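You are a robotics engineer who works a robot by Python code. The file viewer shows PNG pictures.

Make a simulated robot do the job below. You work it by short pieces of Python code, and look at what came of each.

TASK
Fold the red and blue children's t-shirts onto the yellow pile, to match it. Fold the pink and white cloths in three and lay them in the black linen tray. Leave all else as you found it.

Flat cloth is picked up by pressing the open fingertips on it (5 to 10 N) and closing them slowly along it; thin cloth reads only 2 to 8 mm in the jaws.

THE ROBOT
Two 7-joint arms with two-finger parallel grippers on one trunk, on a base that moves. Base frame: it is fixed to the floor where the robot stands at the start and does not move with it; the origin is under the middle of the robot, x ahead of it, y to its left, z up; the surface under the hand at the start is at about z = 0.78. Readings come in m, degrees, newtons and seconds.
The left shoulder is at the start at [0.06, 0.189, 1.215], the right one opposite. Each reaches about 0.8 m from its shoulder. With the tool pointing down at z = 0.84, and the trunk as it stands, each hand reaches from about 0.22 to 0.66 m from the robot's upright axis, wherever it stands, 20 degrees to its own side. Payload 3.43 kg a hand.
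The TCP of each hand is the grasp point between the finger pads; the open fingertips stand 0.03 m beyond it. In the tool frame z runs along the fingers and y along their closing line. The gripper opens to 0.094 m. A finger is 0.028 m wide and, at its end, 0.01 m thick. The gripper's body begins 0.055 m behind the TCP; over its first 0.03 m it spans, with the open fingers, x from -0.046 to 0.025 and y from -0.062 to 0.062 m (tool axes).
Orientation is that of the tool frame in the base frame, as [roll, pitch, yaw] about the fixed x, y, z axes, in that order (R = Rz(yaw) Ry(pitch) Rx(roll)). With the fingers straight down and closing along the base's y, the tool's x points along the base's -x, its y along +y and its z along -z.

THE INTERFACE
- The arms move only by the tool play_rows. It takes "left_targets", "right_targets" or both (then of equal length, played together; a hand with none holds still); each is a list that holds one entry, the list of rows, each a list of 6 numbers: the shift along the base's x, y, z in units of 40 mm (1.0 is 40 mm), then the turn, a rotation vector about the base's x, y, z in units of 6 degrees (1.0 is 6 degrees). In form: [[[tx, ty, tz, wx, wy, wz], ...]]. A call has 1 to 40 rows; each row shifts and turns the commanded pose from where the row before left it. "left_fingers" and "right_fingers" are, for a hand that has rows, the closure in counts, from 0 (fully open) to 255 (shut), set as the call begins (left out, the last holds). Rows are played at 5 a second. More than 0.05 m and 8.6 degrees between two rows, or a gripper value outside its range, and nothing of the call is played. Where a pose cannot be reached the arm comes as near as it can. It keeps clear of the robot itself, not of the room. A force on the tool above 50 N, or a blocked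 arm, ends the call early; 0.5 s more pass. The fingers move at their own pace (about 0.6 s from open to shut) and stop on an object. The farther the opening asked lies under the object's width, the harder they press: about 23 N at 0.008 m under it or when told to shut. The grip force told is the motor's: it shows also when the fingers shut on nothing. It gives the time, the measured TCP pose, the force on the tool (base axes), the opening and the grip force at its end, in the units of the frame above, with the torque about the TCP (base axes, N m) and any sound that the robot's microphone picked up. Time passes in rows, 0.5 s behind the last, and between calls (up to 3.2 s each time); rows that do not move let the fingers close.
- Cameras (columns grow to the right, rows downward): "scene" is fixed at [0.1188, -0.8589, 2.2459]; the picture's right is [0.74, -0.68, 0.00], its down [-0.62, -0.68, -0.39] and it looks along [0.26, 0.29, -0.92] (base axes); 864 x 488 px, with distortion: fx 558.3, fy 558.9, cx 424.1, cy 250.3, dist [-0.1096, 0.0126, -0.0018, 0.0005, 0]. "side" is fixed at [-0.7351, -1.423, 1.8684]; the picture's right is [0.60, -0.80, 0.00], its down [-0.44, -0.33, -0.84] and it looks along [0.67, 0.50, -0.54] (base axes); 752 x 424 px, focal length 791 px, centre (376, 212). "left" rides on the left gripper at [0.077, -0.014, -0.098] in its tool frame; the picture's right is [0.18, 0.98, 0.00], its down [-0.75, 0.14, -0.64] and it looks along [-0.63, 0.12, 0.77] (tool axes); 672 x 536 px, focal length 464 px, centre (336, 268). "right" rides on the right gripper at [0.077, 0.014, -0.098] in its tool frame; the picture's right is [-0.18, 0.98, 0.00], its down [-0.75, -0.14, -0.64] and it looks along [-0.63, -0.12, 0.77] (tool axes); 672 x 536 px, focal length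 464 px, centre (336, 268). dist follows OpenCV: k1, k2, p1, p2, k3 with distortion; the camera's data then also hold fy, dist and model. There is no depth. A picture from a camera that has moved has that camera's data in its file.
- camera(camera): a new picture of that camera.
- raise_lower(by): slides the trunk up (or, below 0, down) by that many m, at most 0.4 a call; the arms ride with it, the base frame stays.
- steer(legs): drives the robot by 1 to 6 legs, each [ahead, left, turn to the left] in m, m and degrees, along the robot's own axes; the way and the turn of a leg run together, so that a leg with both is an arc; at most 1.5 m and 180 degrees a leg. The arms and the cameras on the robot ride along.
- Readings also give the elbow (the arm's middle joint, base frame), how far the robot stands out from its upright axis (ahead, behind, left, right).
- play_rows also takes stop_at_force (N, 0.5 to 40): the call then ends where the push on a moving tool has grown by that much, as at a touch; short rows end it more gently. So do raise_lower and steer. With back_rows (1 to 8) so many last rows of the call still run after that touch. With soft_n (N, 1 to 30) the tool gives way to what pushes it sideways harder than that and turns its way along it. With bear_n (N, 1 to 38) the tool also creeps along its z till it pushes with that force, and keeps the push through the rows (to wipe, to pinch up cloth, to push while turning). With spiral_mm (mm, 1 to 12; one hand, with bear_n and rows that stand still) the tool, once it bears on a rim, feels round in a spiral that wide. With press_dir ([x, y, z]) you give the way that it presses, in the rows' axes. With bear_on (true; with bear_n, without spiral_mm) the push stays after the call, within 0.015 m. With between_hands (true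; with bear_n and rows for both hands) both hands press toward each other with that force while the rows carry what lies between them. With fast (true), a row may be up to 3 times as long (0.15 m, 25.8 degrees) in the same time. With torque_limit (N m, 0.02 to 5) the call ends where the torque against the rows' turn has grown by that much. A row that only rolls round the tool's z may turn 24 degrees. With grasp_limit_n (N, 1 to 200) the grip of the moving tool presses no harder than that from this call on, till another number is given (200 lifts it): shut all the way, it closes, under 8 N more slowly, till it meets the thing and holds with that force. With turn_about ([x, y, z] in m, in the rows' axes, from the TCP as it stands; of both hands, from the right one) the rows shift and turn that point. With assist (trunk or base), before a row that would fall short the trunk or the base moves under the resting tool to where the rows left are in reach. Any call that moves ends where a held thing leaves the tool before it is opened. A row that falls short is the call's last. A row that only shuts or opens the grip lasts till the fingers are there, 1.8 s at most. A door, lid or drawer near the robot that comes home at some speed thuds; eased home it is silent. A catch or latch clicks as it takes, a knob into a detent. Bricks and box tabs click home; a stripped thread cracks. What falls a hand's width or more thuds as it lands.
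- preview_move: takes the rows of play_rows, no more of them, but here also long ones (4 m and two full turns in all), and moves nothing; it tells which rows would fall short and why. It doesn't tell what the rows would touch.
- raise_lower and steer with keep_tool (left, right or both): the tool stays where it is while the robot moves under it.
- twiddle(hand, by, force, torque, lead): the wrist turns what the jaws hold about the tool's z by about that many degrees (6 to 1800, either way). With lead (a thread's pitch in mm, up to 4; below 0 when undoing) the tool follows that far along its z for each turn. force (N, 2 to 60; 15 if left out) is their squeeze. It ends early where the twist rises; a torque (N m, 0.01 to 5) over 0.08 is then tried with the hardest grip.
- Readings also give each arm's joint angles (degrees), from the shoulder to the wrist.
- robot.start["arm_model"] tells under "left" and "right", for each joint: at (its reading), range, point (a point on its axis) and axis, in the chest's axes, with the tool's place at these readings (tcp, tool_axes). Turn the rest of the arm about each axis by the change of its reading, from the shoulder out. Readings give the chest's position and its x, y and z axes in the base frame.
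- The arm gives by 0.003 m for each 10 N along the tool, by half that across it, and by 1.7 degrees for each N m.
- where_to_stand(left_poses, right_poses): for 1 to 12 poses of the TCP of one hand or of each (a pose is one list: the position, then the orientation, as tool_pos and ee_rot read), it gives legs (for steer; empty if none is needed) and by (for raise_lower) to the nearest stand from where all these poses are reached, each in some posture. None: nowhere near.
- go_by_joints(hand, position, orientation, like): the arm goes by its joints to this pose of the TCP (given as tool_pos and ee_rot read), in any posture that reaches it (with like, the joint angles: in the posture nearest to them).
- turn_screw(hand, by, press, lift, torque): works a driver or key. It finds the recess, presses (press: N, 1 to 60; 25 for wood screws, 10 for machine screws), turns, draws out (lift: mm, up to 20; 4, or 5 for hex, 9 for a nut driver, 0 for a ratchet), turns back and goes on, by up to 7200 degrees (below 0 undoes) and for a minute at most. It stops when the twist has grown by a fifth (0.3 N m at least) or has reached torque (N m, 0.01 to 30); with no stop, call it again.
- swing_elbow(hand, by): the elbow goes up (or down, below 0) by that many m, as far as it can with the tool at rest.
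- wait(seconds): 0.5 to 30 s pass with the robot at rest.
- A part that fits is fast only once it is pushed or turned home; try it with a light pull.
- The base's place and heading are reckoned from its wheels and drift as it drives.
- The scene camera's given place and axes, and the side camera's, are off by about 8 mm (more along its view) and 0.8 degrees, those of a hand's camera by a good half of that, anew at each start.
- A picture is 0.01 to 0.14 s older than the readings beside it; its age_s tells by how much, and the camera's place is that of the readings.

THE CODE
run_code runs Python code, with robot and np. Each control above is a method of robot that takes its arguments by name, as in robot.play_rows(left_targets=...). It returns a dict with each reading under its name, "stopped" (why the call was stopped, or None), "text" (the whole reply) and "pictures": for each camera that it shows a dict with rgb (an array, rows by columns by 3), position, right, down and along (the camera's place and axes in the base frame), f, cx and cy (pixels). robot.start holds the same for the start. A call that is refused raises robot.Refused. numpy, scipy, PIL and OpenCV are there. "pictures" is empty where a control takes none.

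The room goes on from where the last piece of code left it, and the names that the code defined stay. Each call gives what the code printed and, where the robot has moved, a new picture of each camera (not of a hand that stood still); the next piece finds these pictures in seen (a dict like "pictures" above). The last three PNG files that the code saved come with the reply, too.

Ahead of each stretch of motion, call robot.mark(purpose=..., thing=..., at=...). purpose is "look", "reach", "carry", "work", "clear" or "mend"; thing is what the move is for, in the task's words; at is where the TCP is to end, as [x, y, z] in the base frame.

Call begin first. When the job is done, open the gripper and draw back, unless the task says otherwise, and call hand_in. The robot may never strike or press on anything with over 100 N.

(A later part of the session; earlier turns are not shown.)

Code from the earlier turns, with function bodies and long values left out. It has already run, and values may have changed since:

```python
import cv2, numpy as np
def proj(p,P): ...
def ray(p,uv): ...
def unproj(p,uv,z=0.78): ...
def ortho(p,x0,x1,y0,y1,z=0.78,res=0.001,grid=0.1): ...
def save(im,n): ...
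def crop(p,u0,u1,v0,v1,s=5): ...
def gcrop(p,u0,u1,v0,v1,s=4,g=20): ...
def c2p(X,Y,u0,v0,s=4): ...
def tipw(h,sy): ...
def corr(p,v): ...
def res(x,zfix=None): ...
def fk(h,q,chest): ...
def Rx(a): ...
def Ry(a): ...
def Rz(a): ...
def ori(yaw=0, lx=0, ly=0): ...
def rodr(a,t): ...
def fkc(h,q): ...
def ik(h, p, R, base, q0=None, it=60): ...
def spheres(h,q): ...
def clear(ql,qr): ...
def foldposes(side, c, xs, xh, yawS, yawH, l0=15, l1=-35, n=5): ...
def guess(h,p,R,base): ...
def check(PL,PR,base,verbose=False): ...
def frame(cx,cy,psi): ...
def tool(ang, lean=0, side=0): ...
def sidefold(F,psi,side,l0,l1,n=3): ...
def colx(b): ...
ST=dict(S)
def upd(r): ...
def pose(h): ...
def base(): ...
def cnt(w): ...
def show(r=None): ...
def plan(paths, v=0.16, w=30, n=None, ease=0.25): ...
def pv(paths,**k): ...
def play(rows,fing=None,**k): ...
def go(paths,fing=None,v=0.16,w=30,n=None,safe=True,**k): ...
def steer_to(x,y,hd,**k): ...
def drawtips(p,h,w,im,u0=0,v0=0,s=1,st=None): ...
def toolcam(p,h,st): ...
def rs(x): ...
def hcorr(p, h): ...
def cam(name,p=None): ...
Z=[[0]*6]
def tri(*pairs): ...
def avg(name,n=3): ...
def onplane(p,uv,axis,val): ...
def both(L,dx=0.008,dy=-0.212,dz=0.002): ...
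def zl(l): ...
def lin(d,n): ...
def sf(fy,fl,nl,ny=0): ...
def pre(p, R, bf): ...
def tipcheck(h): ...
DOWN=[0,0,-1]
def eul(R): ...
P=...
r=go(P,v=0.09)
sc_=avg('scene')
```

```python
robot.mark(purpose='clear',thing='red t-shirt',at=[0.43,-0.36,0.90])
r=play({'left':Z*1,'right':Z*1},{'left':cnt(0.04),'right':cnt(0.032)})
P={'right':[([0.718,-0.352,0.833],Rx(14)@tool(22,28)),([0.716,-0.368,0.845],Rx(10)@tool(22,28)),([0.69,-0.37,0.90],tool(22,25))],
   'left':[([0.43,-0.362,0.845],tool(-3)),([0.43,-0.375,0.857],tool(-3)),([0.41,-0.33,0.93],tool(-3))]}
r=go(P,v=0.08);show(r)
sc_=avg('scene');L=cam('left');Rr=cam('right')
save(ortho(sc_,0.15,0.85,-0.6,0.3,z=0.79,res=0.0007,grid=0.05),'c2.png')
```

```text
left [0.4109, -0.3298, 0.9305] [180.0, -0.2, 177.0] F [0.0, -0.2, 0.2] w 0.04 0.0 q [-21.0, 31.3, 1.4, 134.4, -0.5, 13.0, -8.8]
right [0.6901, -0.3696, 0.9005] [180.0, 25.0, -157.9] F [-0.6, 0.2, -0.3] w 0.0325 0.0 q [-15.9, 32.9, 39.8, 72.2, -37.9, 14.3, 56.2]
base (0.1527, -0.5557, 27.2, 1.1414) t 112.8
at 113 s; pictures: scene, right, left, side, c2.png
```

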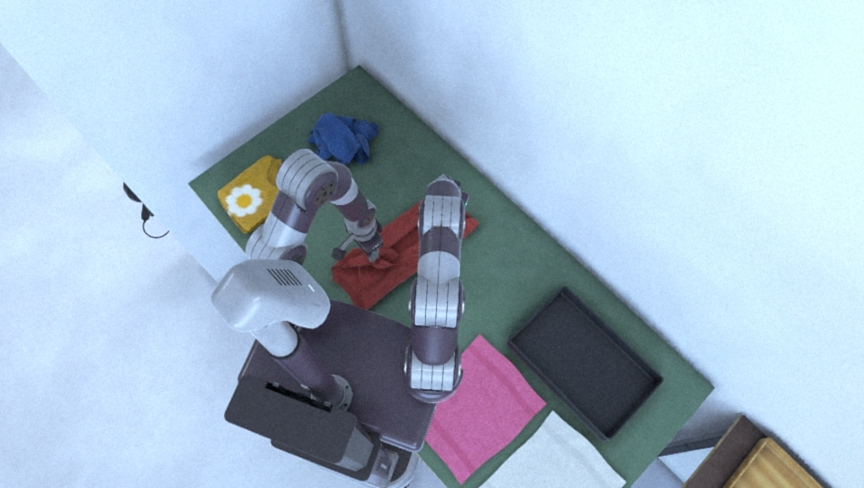

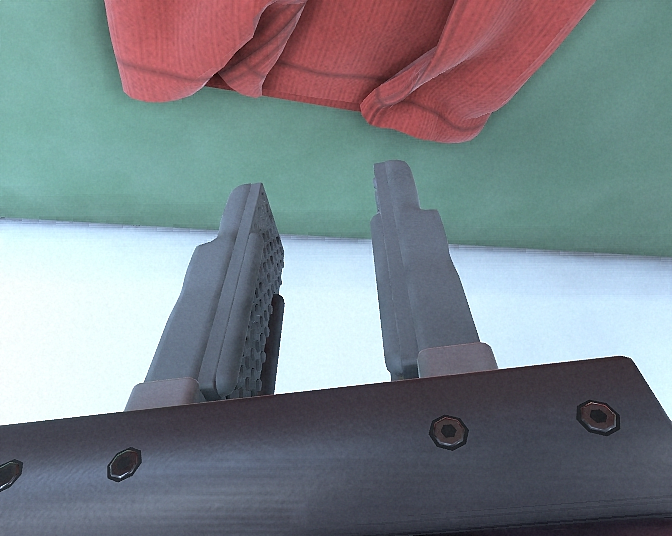

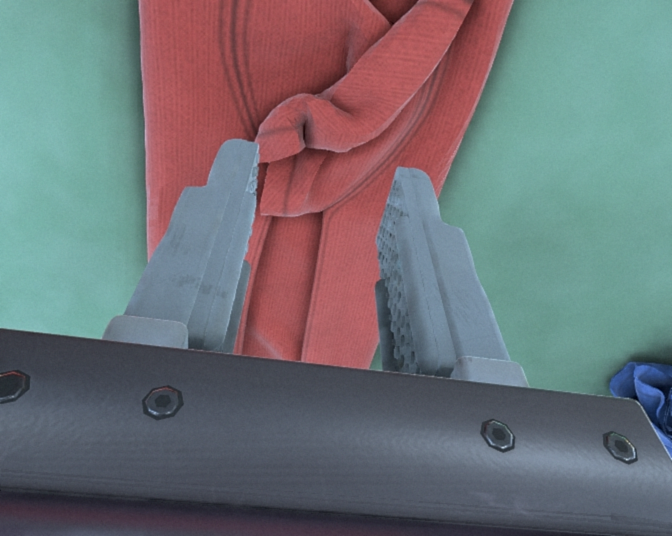

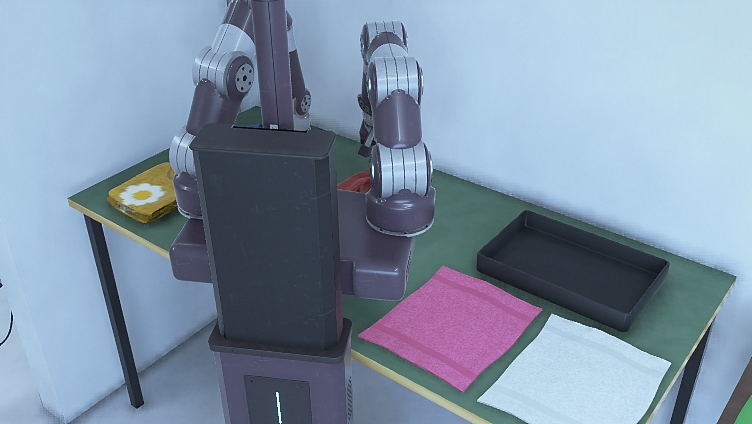

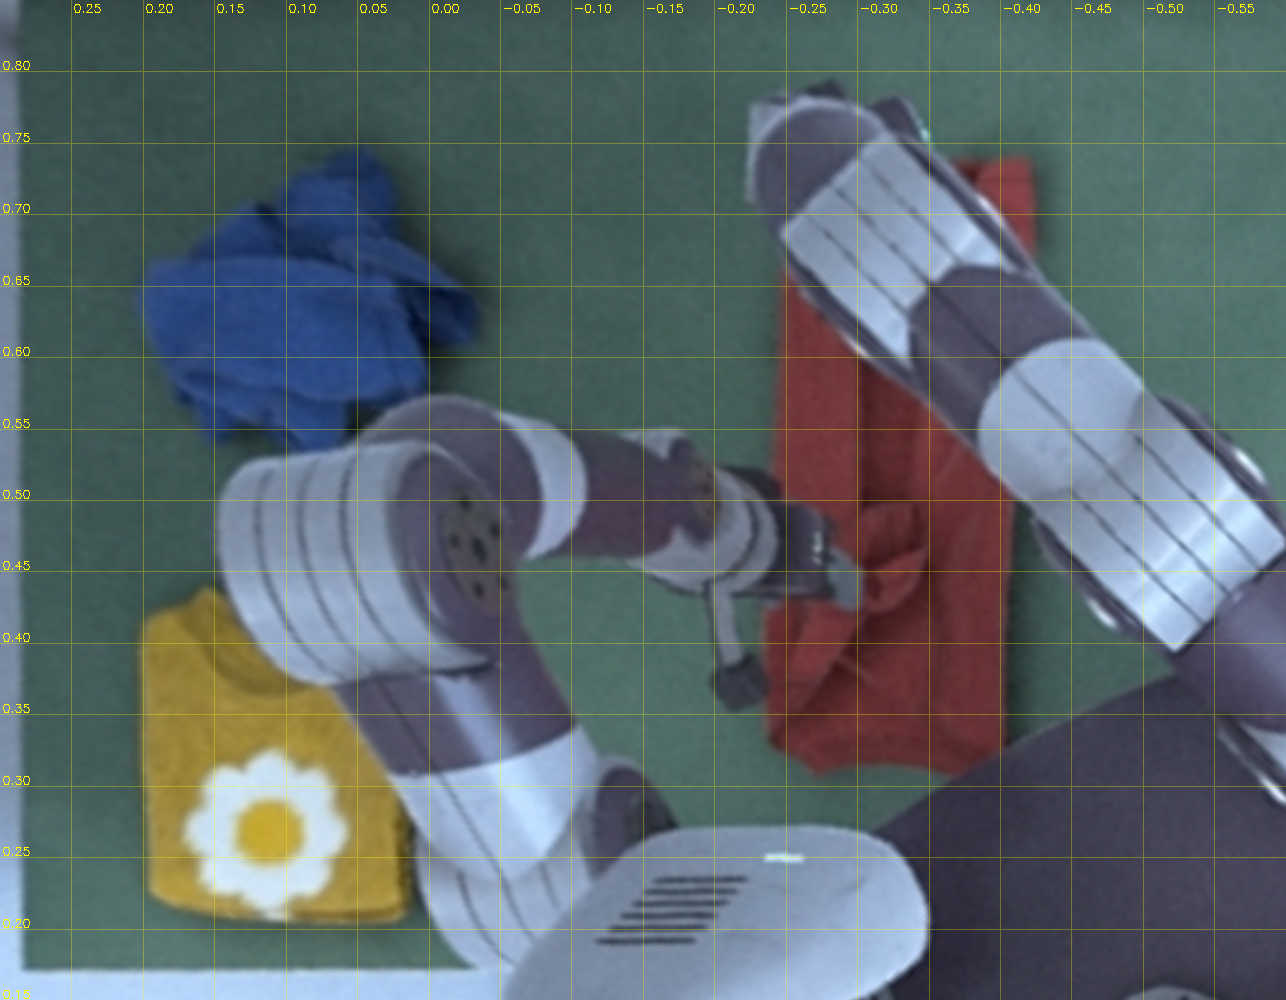

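```python
def half(xs,yl,yr,sp=12,fl=0):
    PL=[];PR=[]
    for x,z,l in((xs,0.815,0),(xs+0.06,0.93,0),(0.52,0.98,0),(0.64,0.93,0),(0.69,0.845,fl/2),(0.725,0.85,fl)):
        dy=-0.055*(x-xs)
        PL.append(([x,yl+dy,z],Ry(-l)@tool(-93,sp)));PR.append(([x,yr+dy,z],Ry(-l)@tool(87,sp)))
    return PL,PR
for bx in(0.08,0.10,0.12):
  for tz in(1.14,1.2):
    print(bx,tz,check(*half(0.33,-0.267,-0.40,12,8),(bx,-0.345,0,tz)))
check(*half(0.33,-0.267,-0.40,12,8),(0.10,-0.345,0,1.14),verbose=True)
```

```text
0.08 1.14 (0.0, 0.069, 0.045)
0.08 1.2 (0.005, 0.066, 0.066)
0.1 1.14 (0.0, 0.069, 0.028)
0.1 1.2 (0.012, 0.062, 0.055)
0.12 1.14 (0.002, 0.068, 0.013)
0.12 1.2 (0.019, 0.058, 0.043)
[ -22.  -10.   93.   93.   88.   11. -159.] [ -28.  -10.   93.   92.   96.   10. -155.] [0.    0.    0.069 0.028]
[ -17.   13.   28.  130.   62.   13. -137.] [ -21.   14.   27.  130.   70.   12. -135.] [0.    0.    0.069 0.075]
[ -12.   36.   -8.  120.   23.   32. -100.] [-13.  38. -12. 123.  24.  30. -95.] [0.    0.    0.069 0.205]
[-10.  60. -12.  88.  17.  44. -95.] [ -9.  61. -15.  92.  18.  42. -92.] [0.    0.    0.069 0.31 ]
[-10.  77. -12.  71.  17.  41. -97.] [ -8.  77. -15.  75.  19.  38. -94.] [0.    0.    0.069 0.309]
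[-10.  82. -14.  62.  16.  43. -95.] [ -7.  81. -17.  67.  17.  40. -93.] [0.    0.    0.069 0.319]
at 113 s; pictures: none, as the robot has not moved
```

```python
bf=(0.09,-0.345,0,base()[3])
pl=pre([0.35,-0.262,0.895],tool(-93,12),bf);pr=pre([0.35,-0.408,0.895],tool(87,12),bf)
P={'left':[pl],'right':[pr]}
pv(P,v=0.2,w=40)
```

```text
preview 14 every row is in reach
at 113 s; pictures: scene, side
```

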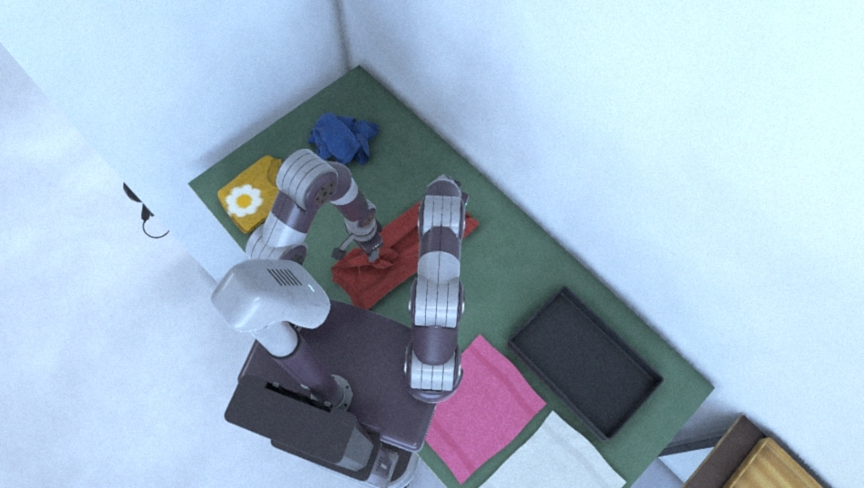

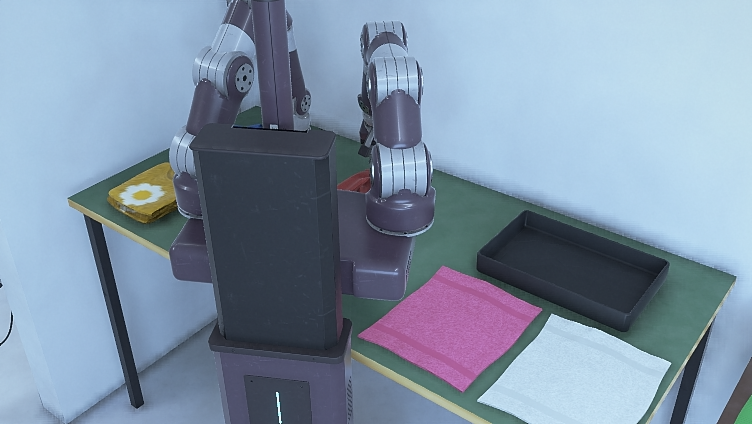

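```python
robot.mark(purpose='reach',thing='red t-shirt',at=[0.34,-0.267,0.815])
r=go(P,{'left':cnt(0.042),'right':cnt(0.042)},v=0.2,w=40);show(r)
r=steer_to(*bf[:3]);show(r)
```

```text
left [0.3456, -0.3634, 0.8943] [180.0, 11.8, 114.3] F [-0.5, 0.1, -0.4] w 0.043 0.0 q [-17.3, -11.8, 69.5, 110.3, 52.1, 14.5, -126.5]
right [0.4123, -0.4935, 0.8946] [179.7, 11.9, -66.0] F [0.0, -0.1, -0.2] w 0.0424 0.1 q [-23.3, 10.4, 42.7, 126.1, -68.4, -11.5, 4.9]
base (0.1527, -0.5557, 27.2, 1.1417) t 116.0
left [0.3469, -0.2549, 0.8945] [180.0, 11.8, 88.2] F [-0.3, 0.3, -0.5] w 0.043 0.0 q [-17.3, -11.8, 69.4, 110.4, 52.1, 14.5, -126.4]
right [0.3497, -0.401, 0.8948] [179.7, 11.9, -92.3] F [-0.5, -0.2, -0.1] w 0.0424 0.0 q [-23.3, 10.5, 42.5, 126.1, -68.5, -11.6, 5.0]
base (0.0885, -0.3435, 1.0, 1.1416) t 118.1
at 118 s; pictures: scene, right, left, side
```

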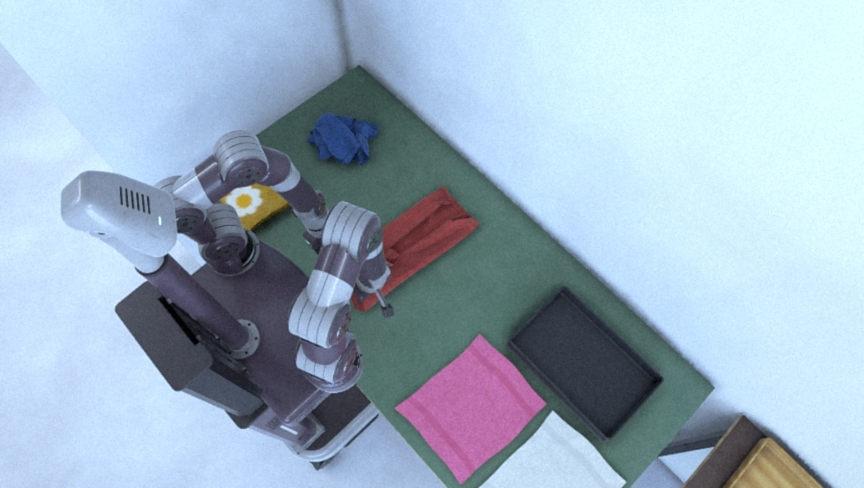

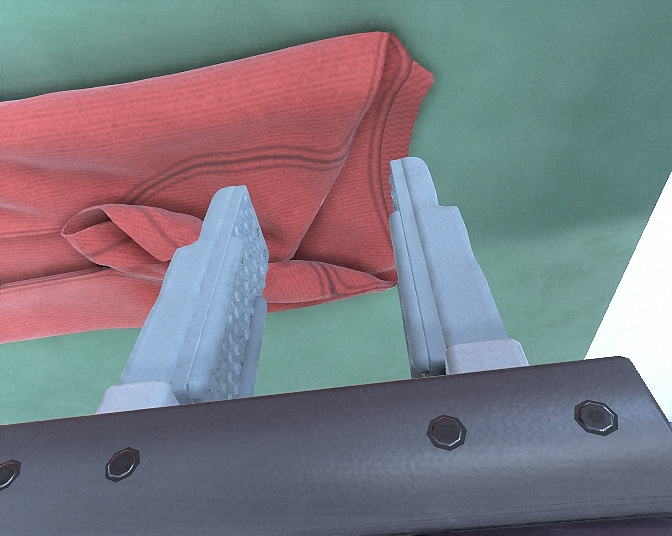

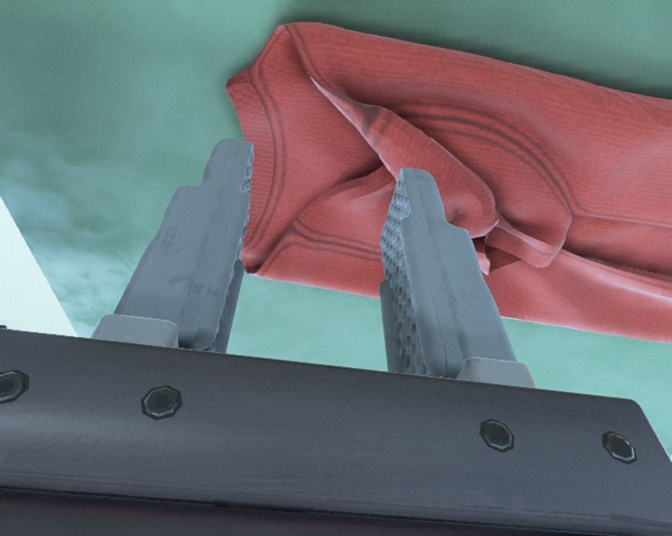

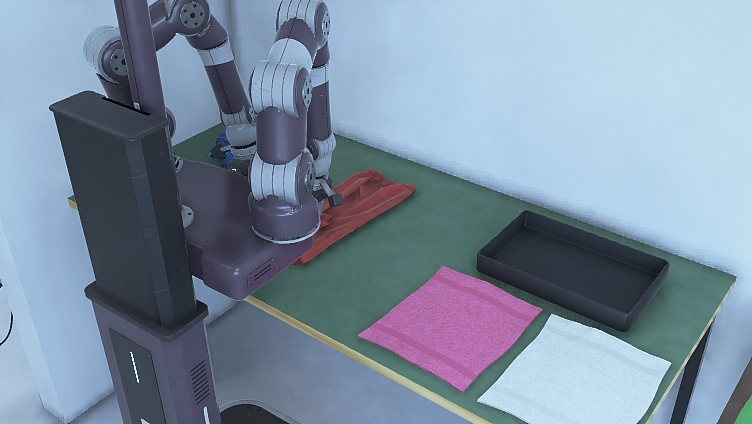

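```python
def refresh():
    r=robot.camera(camera='side');upd(r);return r
r=refresh();print([k for k in r.keys()][:12]);show()
L=cam('left');Rr=cam('right');sd_=avg('side');sc_=avg('scene')
save(np.hstack([ortho(L,0.26,0.54,-0.46,-0.20,z=0.789,res=0.0004,grid=0.02),ortho(Rr,0.26,0.54,-0.46,-0.20,z=0.789,res=0.0004,grid=0.02)]),'c1.png')
save(np.hstack([ortho(sc_,0.25,0.85,-0.55,-0.1,z=0.79,res=0.0007,grid=0.05),ortho(sd_,0.25,0.85,-0.55,-0.1,z=0.79,res=0.0007,grid=0.05)]),'c2.png')
```

```text
['stopped', 'text', 'taken', 'pictures']
left [0.3469, -0.2549, 0.8945] [180.0, 11.8, 88.2] F [-0.3, 0.3, -0.5] w 0.043 0.0 q [-17.3, -11.8, 69.4, 110.4, 52.1, 14.5, -126.4]
right [0.3497, -0.401, 0.8948] [179.7, 11.9, -92.3] F [-0.5, -0.2, -0.1] w 0.0424 0.0 q [-23.3, 10.5, 42.5, 126.1, -68.5, -11.6, 5.0]
base (0.0885, -0.3435, 1.0, 1.1416) t 118.1
at 118 s; pictures: c1.png, c2.png
```

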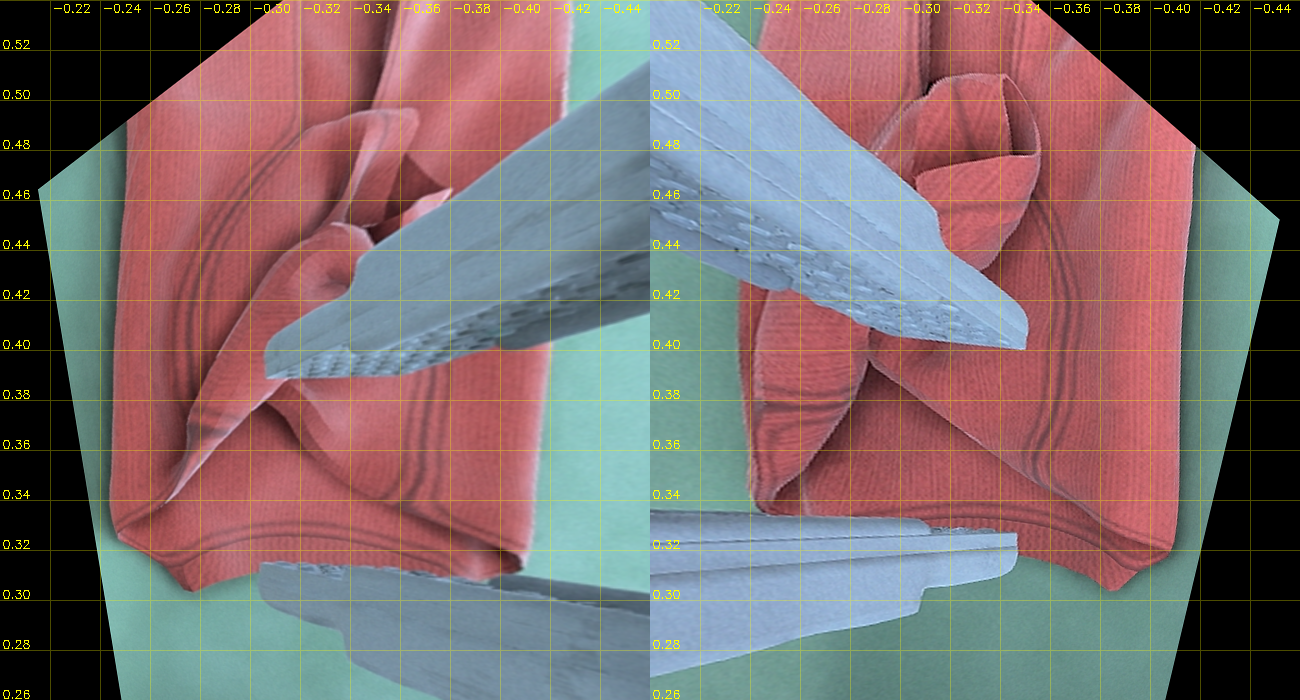

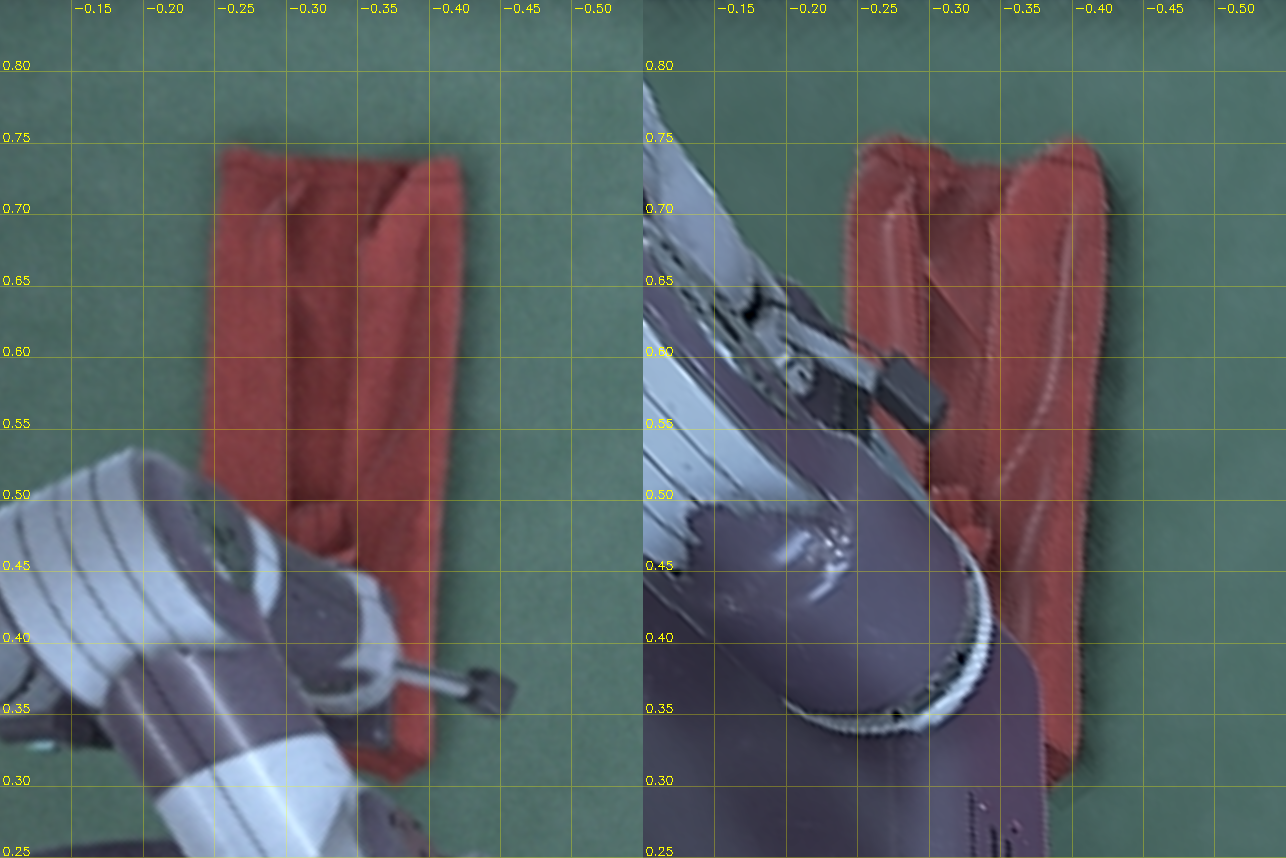

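```python
RL=Ry(-5)@tool(-93,12);RR=Ry(-5)@tool(87,12)
P={'left':[([0.327,-0.257,0.85],RL),([0.327,-0.257,0.822],RL)],'right':[([0.323,-0.398,0.85],RR),([0.323,-0.398,0.823],RR)]}
r=go(P,v=0.1);show(r)
r=play({'left':Z*7,'right':Z*7},bear_n=7,press_dir=DOWN);show(r)
```

```text
Traceback (most recent call last):
  File "code58", line 4, in <module>
    r=go(P,v=0.1);show(r)
  File "code12", line 51, in go
    if 'every row is in reach' not in t: raise Exception(t)
                                         ^^^^^^^^^^^^^^^^^^
Exception: left hand would fall short: row 7 (row 7: joint 2, 3, 7 at its end (1 is at the shoulder); short by 0.006 m and 0.0 degrees; another posture of the arm reaches the last pose; with assist the robot looks for a place from which the rows are in reach)
at 118 s; pictures: scene, side
```

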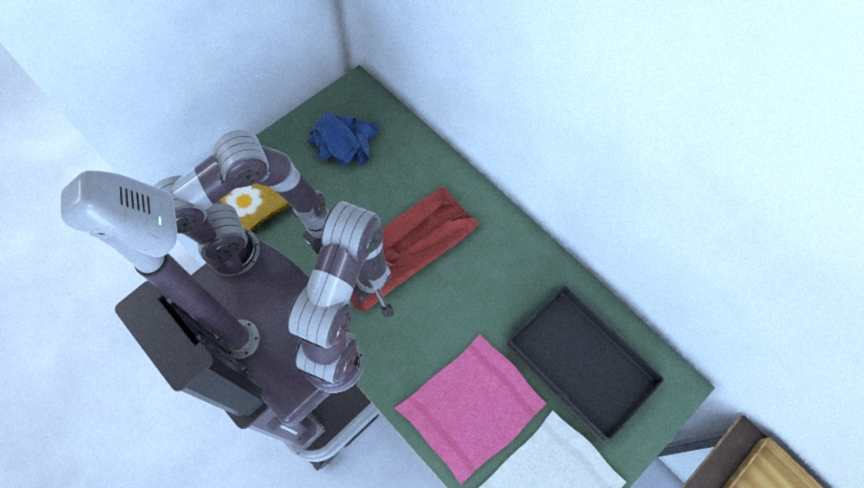

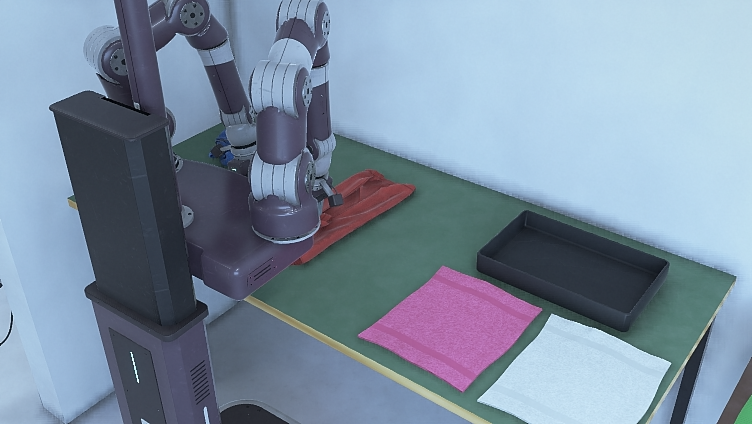

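```python
for sp,ln in((6,4),(4,5),(8,2)):
    RL=Ry(-ln)@tool(-91,sp);RR=Ry(-ln)@tool(88,sp)
    P={'left':[([0.327,-0.257,0.85],RL),([0.327,-0.257,0.813],RL)],'right':[([0.323,-0.398,0.85],RR),([0.323,-0.398,0.814],RR)]}
    PL,PR=half(0.345,-0.258,-0.399,sp,6)
    P['left']+=PL[1:];P['right']+=PR[1:]
    print(sp,ln);pv(P,v=0.15)
```

```text
6 4
preview 23 right hand would fall short: row 12, 13, 14, 15, 16, 22 (row 12: joint 5 at its end (1 is at the shoulder); short by 0.032 m and 0.0 degrees; another posture of the arm reaches the last pose; with assist the robot looks for a place from which the rows are in reach)
4 5
preview 23 right hand would fall short: row 10, 11, 12, 13, 14, 15, 16, 22 (row 10: joint 5 at its end (1 is at the shoulder); short by 0.009 m and 0.0 degrees; another posture of the arm reaches the last pose; with assist the robot looks for a place from which the rows are in reach)
8 2
preview 23 right hand would fall short: row 16, 22 (row 16: joint 3, 5 at its end (1 is at the shoulder); short by 0.033 m and 2.0 degrees; another posture of the arm reaches the last pose; with assist the robot looks for a place from which the rows are in reach)
at 118 s; pictures: scene, side
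```

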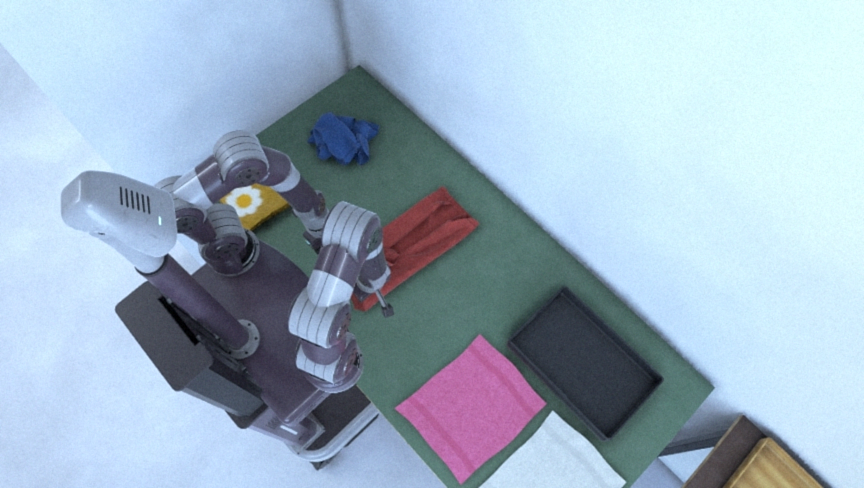

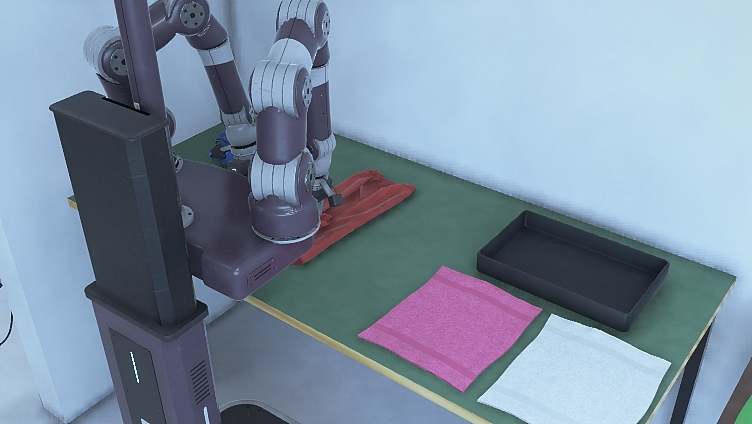

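```python
def half2(sp0,ln,sp1,fl):
    RL=Ry(-ln)@tool(-91,sp0);RR=Ry(-ln)@tool(88,sp0)
    P={'left':[([0.327,-0.257,0.85],RL),([0.327,-0.257,0.813],RL)],'right':[([0.323,-0.398,0.85],RR),([0.323,-0.398,0.814],RR)]}
    for x,z,l,sp in((0.36,0.87,ln,(sp0+sp1)/2),(0.42,0.94,ln/2,sp1),(0.52,0.975,0,sp1),(0.63,0.935,0,sp1),(0.685,0.85,fl/2,sp1),(0.72,0.852,fl,sp1)):
        dy=-0.055*(x-0.345)
        P['left'].append(([x,-0.257+dy,z],Ry(-l)@tool(-91,sp)));P['right'].append(([x-0.006,-0.398+dy,z],Ry(-l)@tool(88,sp)))
    return P
for a in((0,4,0,8),(0,5,0,14),(6,4,20,8)):
    print(a);pv(half2(*a),v=0.12)
```

```text
(0, 4, 0, 8)
preview 28 left hand would fall short: row 10, 11, 12, 13, 14, 15, 16, 17, 18, 19, 20, 21 (row 10: joint 4 at its end (1 is at the shoulder); short by 0.006 m and 0.0 degrees; another posture of the arm reaches the last pose; with assist the robot looks for a place from which the rows are in reach)
(0, 5, 0, 14)
preview 28 left hand would fall short: row 10, 11, 12, 13, 14, 15, 16, 17, 18, 19, 20, 21 (row 10: the arm can't take that pose from this posture; short by 0.005 m and 0.0 degrees; another posture of the arm reaches the last pose; with assist the robot looks for a place from which the rows are in reach)
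(6, 4, 20, 8)
preview 28 every row is in reach
at 118 s; pictures: scene, side
```

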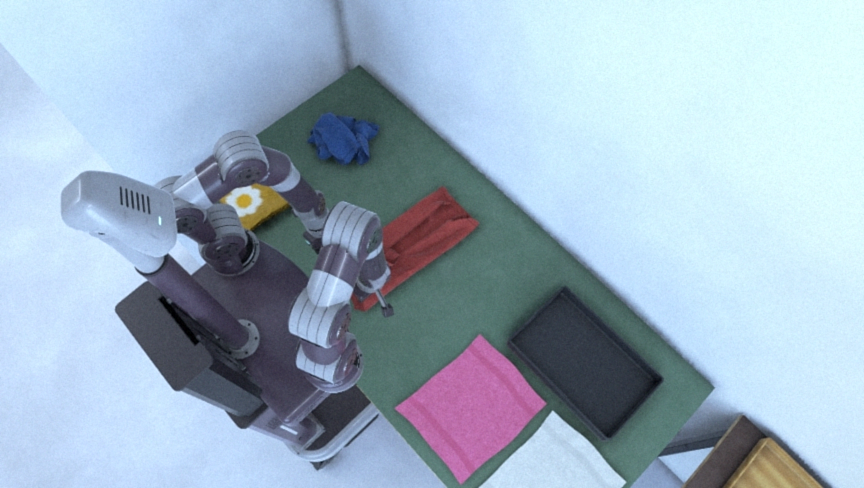

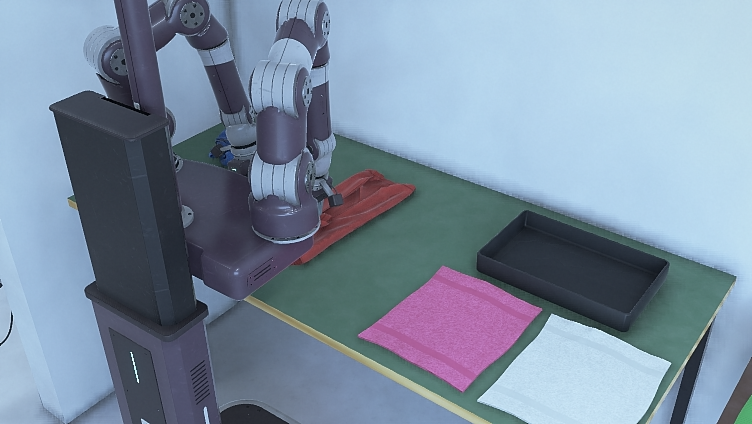

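```python
RL=Ry(-4)@tool(-91,6);RR=Ry(-4)@tool(88,6)
P={'left':[([0.327,-0.258,0.85],RL),([0.327,-0.258,0.821],RL)],'right':[([0.323,-0.397,0.85],RR),([0.323,-0.397,0.822],RR)]}
r=go(P,v=0.1);show(r)
r=play({'left':Z*7,'right':Z*7},bear_n=7,press_dir=DOWN);show(r)
```

```text
left [0.3272, -0.2586, 0.8219] [176.0, 5.7, 88.6] F [0.0, 0.1, 0.0] w 0.043 0.1 q [-27.4, -17.0, 96.4, 92.8, 63.1, 3.9, -127.6]
right [0.3228, -0.3972, 0.8215] [-175.8, 6.0, -91.7] F [-0.4, 0.1, 0.1] w 0.0424 0.0 q [-35.3, -10.3, 90.2, 95.1, -47.9, -2.9, -3.8]
base (0.0885, -0.3434, 0.9, 1.1415) t 119.8
left [0.3269, -0.2585, 0.822] [176.0, 5.8, 88.6] F [0.0, 0.0, -0.1] w 0.043 0.0 q [-27.4, -17.1, 96.4, 92.9, 64.2, 3.9, -128.8]
right [0.3222, -0.3981, 0.8203] [-175.9, 6.0, -91.7] F [-0.3, -0.1, 0.4] w 0.0424 0.0 q [-35.2, -10.6, 90.9, 94.7, -47.9, -2.9, -4.0]
base (0.0884, -0.3434, 1.0, 1.1415) t 120.3
at 120 s; pictures: scene, right, left, side
```

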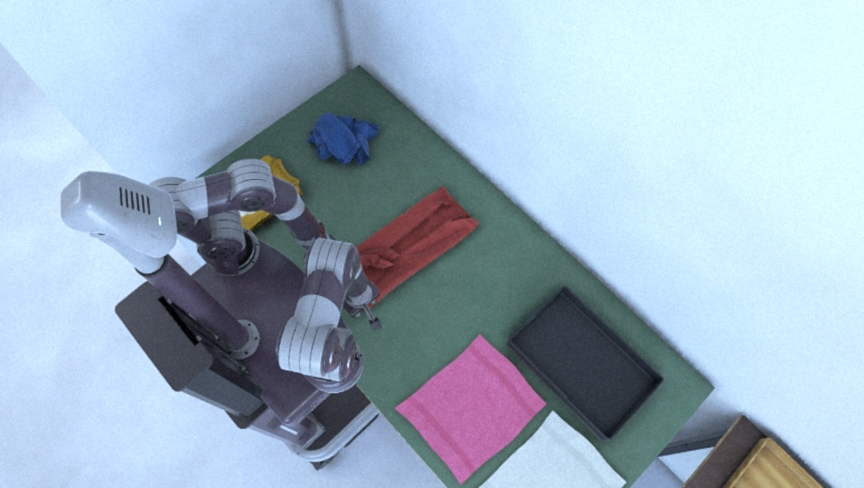

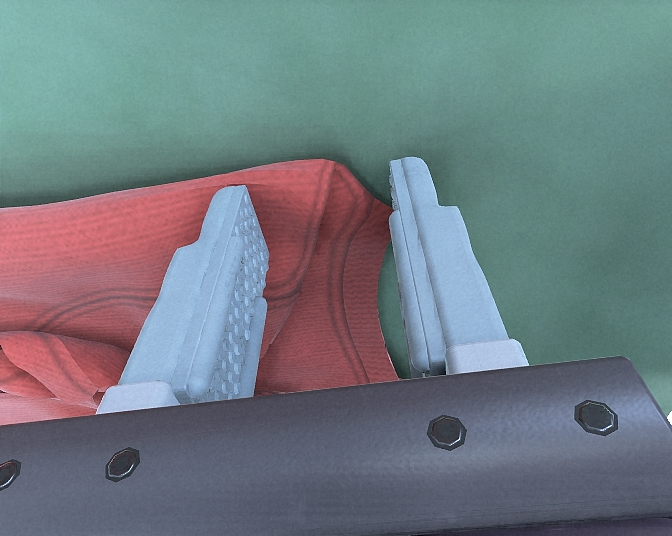

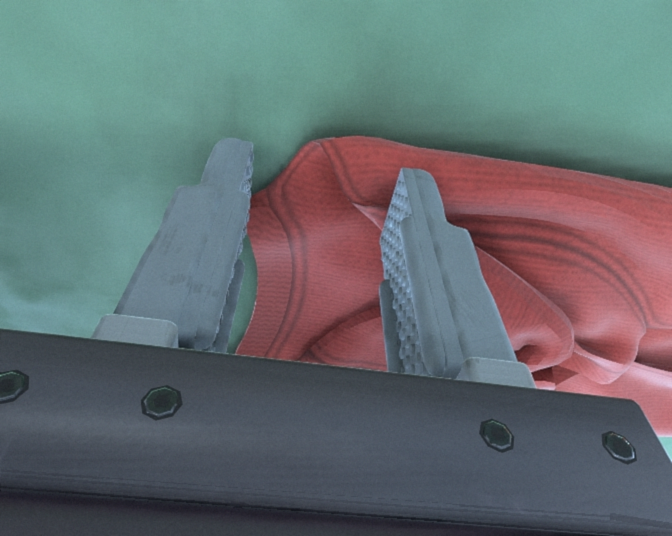

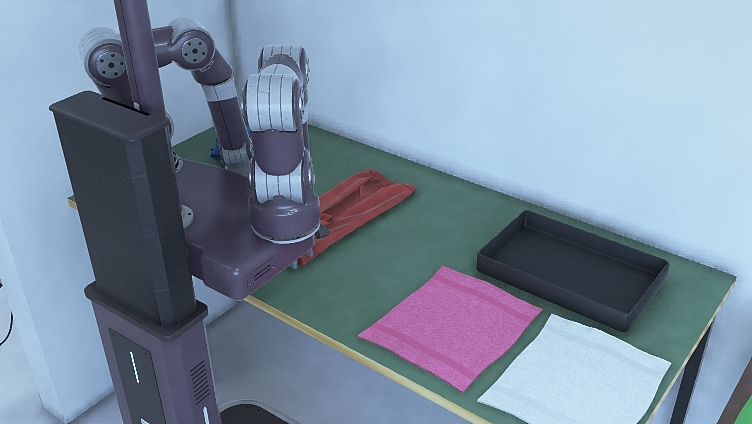

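```python
print(r['text'][:1500])
print(robot.preview_move(left_targets=[lin([0,0,-0.012],3)],right_targets=[lin([0,0,-0.012],3)])['text'])
```

```text
time_s: 120.3
left_tool_pos: [0.3269, -0.2585, 0.822]
left_ee_rot: [176.0, 5.8, 88.6]
left_force: [0.0, 0.0, -0.1]
left_torque: [-0.02, 0.0, 0.0]
left_gripper_width: 0.043
left_grip_force: 0.0
left_joint angles: [-27.4, -17.1, 96.4, 92.9, 64.2, 3.9, -128.8]
left_elbow: [0.2489, -0.2059, 1.289]
left hand out of reach, approached as far as the arm can: row 1 (row 1: joint 2, 3 at its end (1 is at the shoulder); short by 0.0 m and 0.0 degrees)
right_tool_pos: [0.3222, -0.3981, 0.8203]
right_ee_rot: [-175.9, 6.0, -91.7]
right_force: [-0.3, -0.1, 0.4]
right_torque: [0.01, -0.06, 0.02]
right_gripper_width: 0.0424
right_grip_force: 0.0
right_joint angles: [-35.2, -10.6, 90.9, 94.7, -47.9, -2.9, -4.0]
right_elbow: [0.2592, -0.453, 1.2912]
left joints allow a turn about the tool's z of: [40.0, -360.0]
right joints allow a turn about the tool's z of: [210.0, -240.0]
trunk travel left (down, up): [-0.714, 0.276]
robot x, y, heading: [0.0884, -0.3434, 1.0]
stands out: [0.29, 0.26, 0.28, 0.28]
chest position: [0.089, -0.3442, 1.1415]
chest axes: [[0.9999, 0.0166, -0.0004], [-0.0166, 0.9999, -0.0001], [0.0004, 0.0001, 1.0]]
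every row is in reach
at 120 s; pictures: scene, side
```

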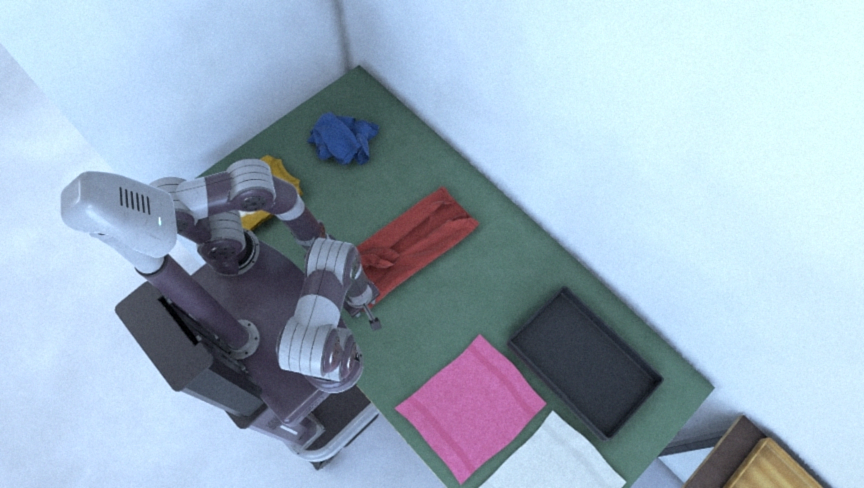

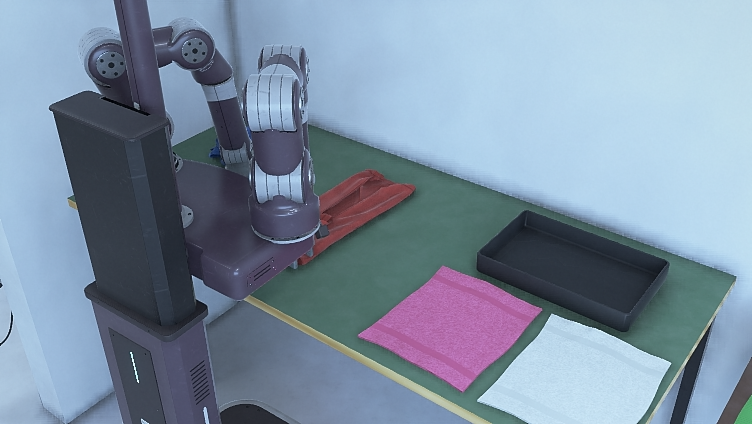

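```python
r=play({'left':lin([0.001,0,-0.005],2),'right':lin([0.001,0,-0.002],2)});show(r)
r=play({'left':Z*6,'right':Z*6},bear_n=7,press_dir=DOWN);show(r);print([l for l in r['text'].split('\n') if 'reach' in l])
```

```text
left [0.3279, -0.2582, 0.8172] [176.1, 5.7, 88.6] F [-0.3, 0.0, 0.0] w 0.043 0.0 q [-27.3, -15.3, 96.4, 91.8, 71.6, 3.7, -136.3]
right [0.3238, -0.397, 0.8183] [-175.8, 6.0, -91.7] F [-0.3, 0.2, 0.3] w 0.0424 0.0 q [-35.2, -10.0, 91.2, 93.7, -47.8, -2.9, -4.0]
base (0.0885, -0.3434, 1.0, 1.1415) t 121.2
left [0.3279, -0.2582, 0.8172] [176.1, 5.7, 88.6] F [-0.1, 0.0, 0.2] w 0.043 0.1 q [-27.3, -15.3, 96.4, 91.8, 72.1, 3.7, -136.8]
right [0.3235, -0.3978, 0.817] [-175.8, 6.0, -91.7] F [0.0, 0.4, 0.9] w 0.0424 0.3 q [-35.1, -10.2, 91.8, 93.3, -47.8, -2.9, -4.1]
base (0.0885, -0.3434, 1.0, 1.1415) t 121.7
['left hand out of reach, approached as far as the arm can: row 1 (row 1: joint 3 at its end (1 is at the shoulder); short by 0.0 m and 0.0 degrees)']
at 122 s; pictures: scene, right, left, side
```

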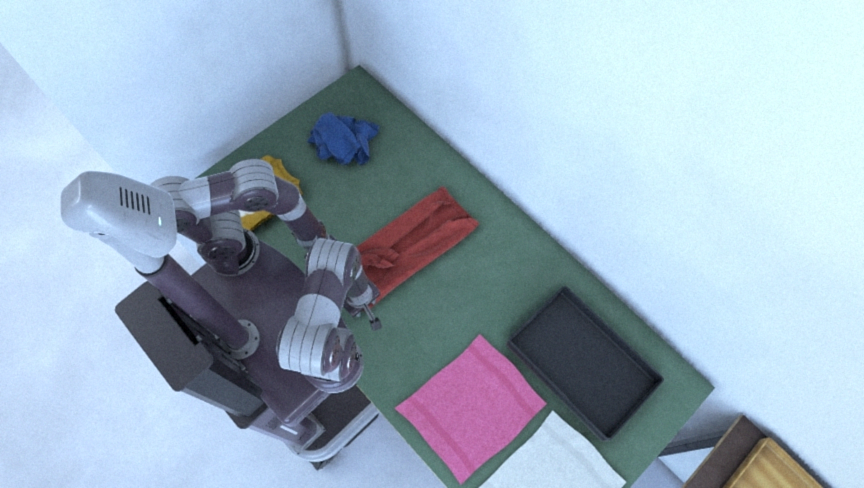

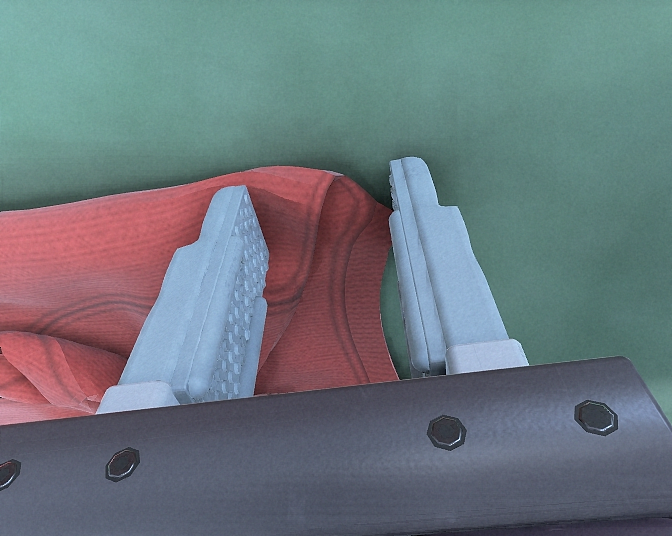

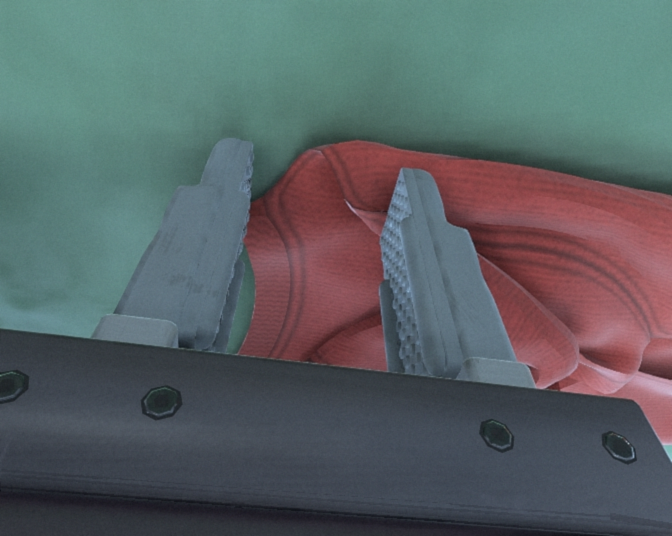

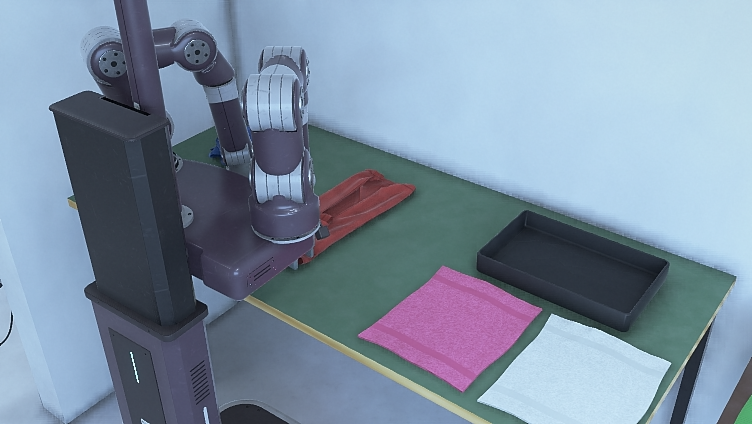

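```python
def press(hands,F=6.5,first=None,maxit=4):
    for it in range(maxit):
        rows={}
        for h in hands:
            f=ST[h+'_force'][2]
            d=(first or {}).get(h) if it==0 and first else None
            if d is None: d=0 if f>F-2 else (0.003 if f<0.6 else min(0.0025,(F-f)*0.0003+0.0003))
            rows[h]=d
        if max(rows.values())==0: break
        r=play({h:lin([0,0,-d],1) for h,d in rows.items()})
        print([(h,ST[h+'_tool_pos'][2],ST[h+'_force'][2]) for h in hands])
press(['left','right'],first={'left':0.004,'right':0.0022})
```

```text
[('left', 0.8127, 1.1), ('right', 0.8144, 2.2)]
[('left', 0.8121, 3.9), ('right', 0.8143, 5.0)]
[('left', 0.812, 8.4), ('right', 0.8143, 4.9)]
at 125 s; pictures: scene, left, side
```

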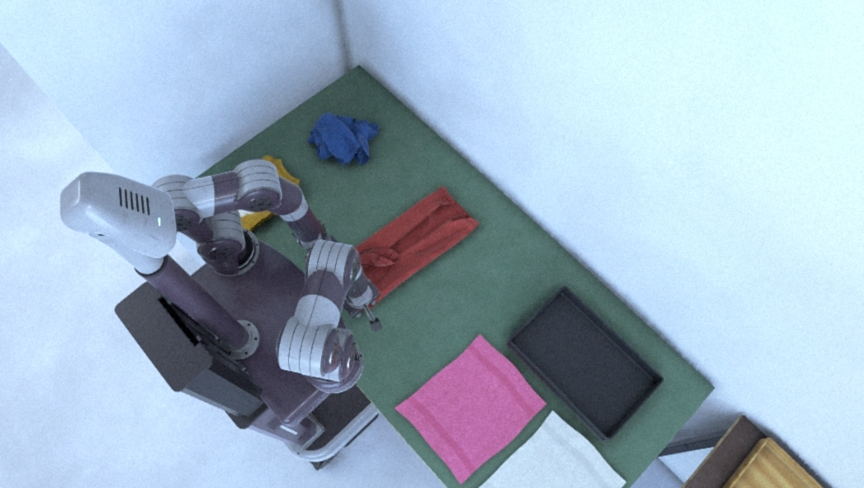

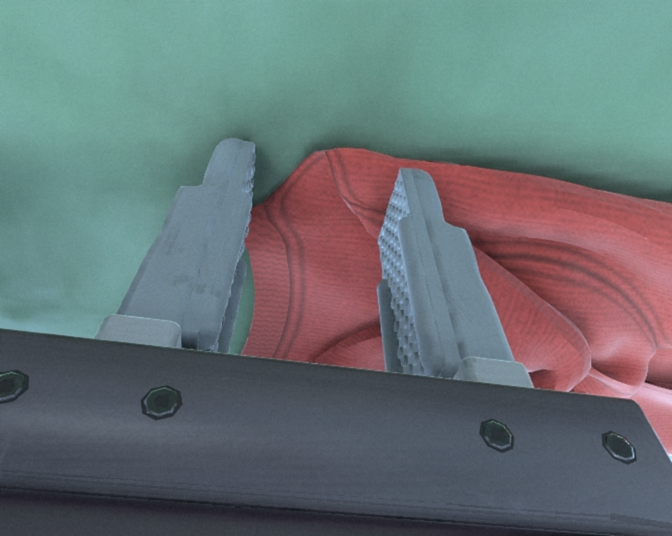

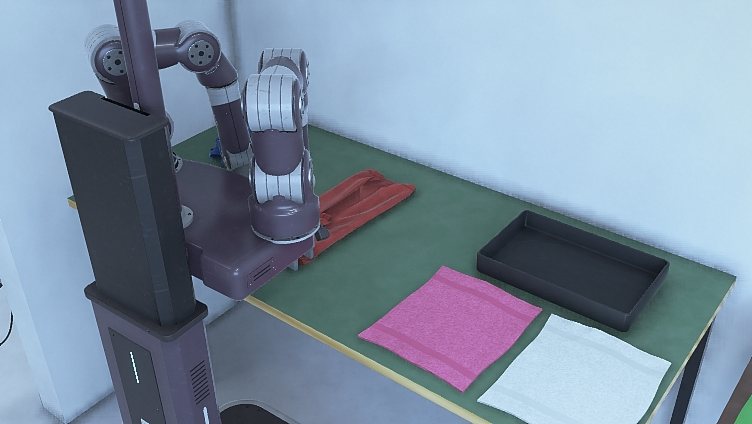

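```python
robot.mark(purpose='work',thing='red t-shirt',at=[0.69,-0.27,0.85])
r=play({'left':lin([0.016,0,0.0007],2)+Z*4,'right':lin([0.016,0,0.0003],2)+Z*4},{'left':255,'right':255},grasp_limit_n=25);show(r)
```

```text
left [0.3443, -0.2581, 0.8126] [176.0, 5.6, 88.6] F [0.1, 0.3, 9.0] w 0.005 6.5 q [-25.2, -8.0, 91.9, 90.0, 87.1, 3.6, -153.9]
right [0.3394, -0.3973, 0.8148] [-175.9, 6.1, -91.8] F [-1.0, 0.1, 7.8] w 0.0073 9.4 q [-32.4, -4.3, 87.3, 92.3, -49.6, -3.4, -4.9]
base (0.0885, -0.3434, 1.0, 1.1418) t 126.5
at 127 s; pictures: scene, right, left, side
```

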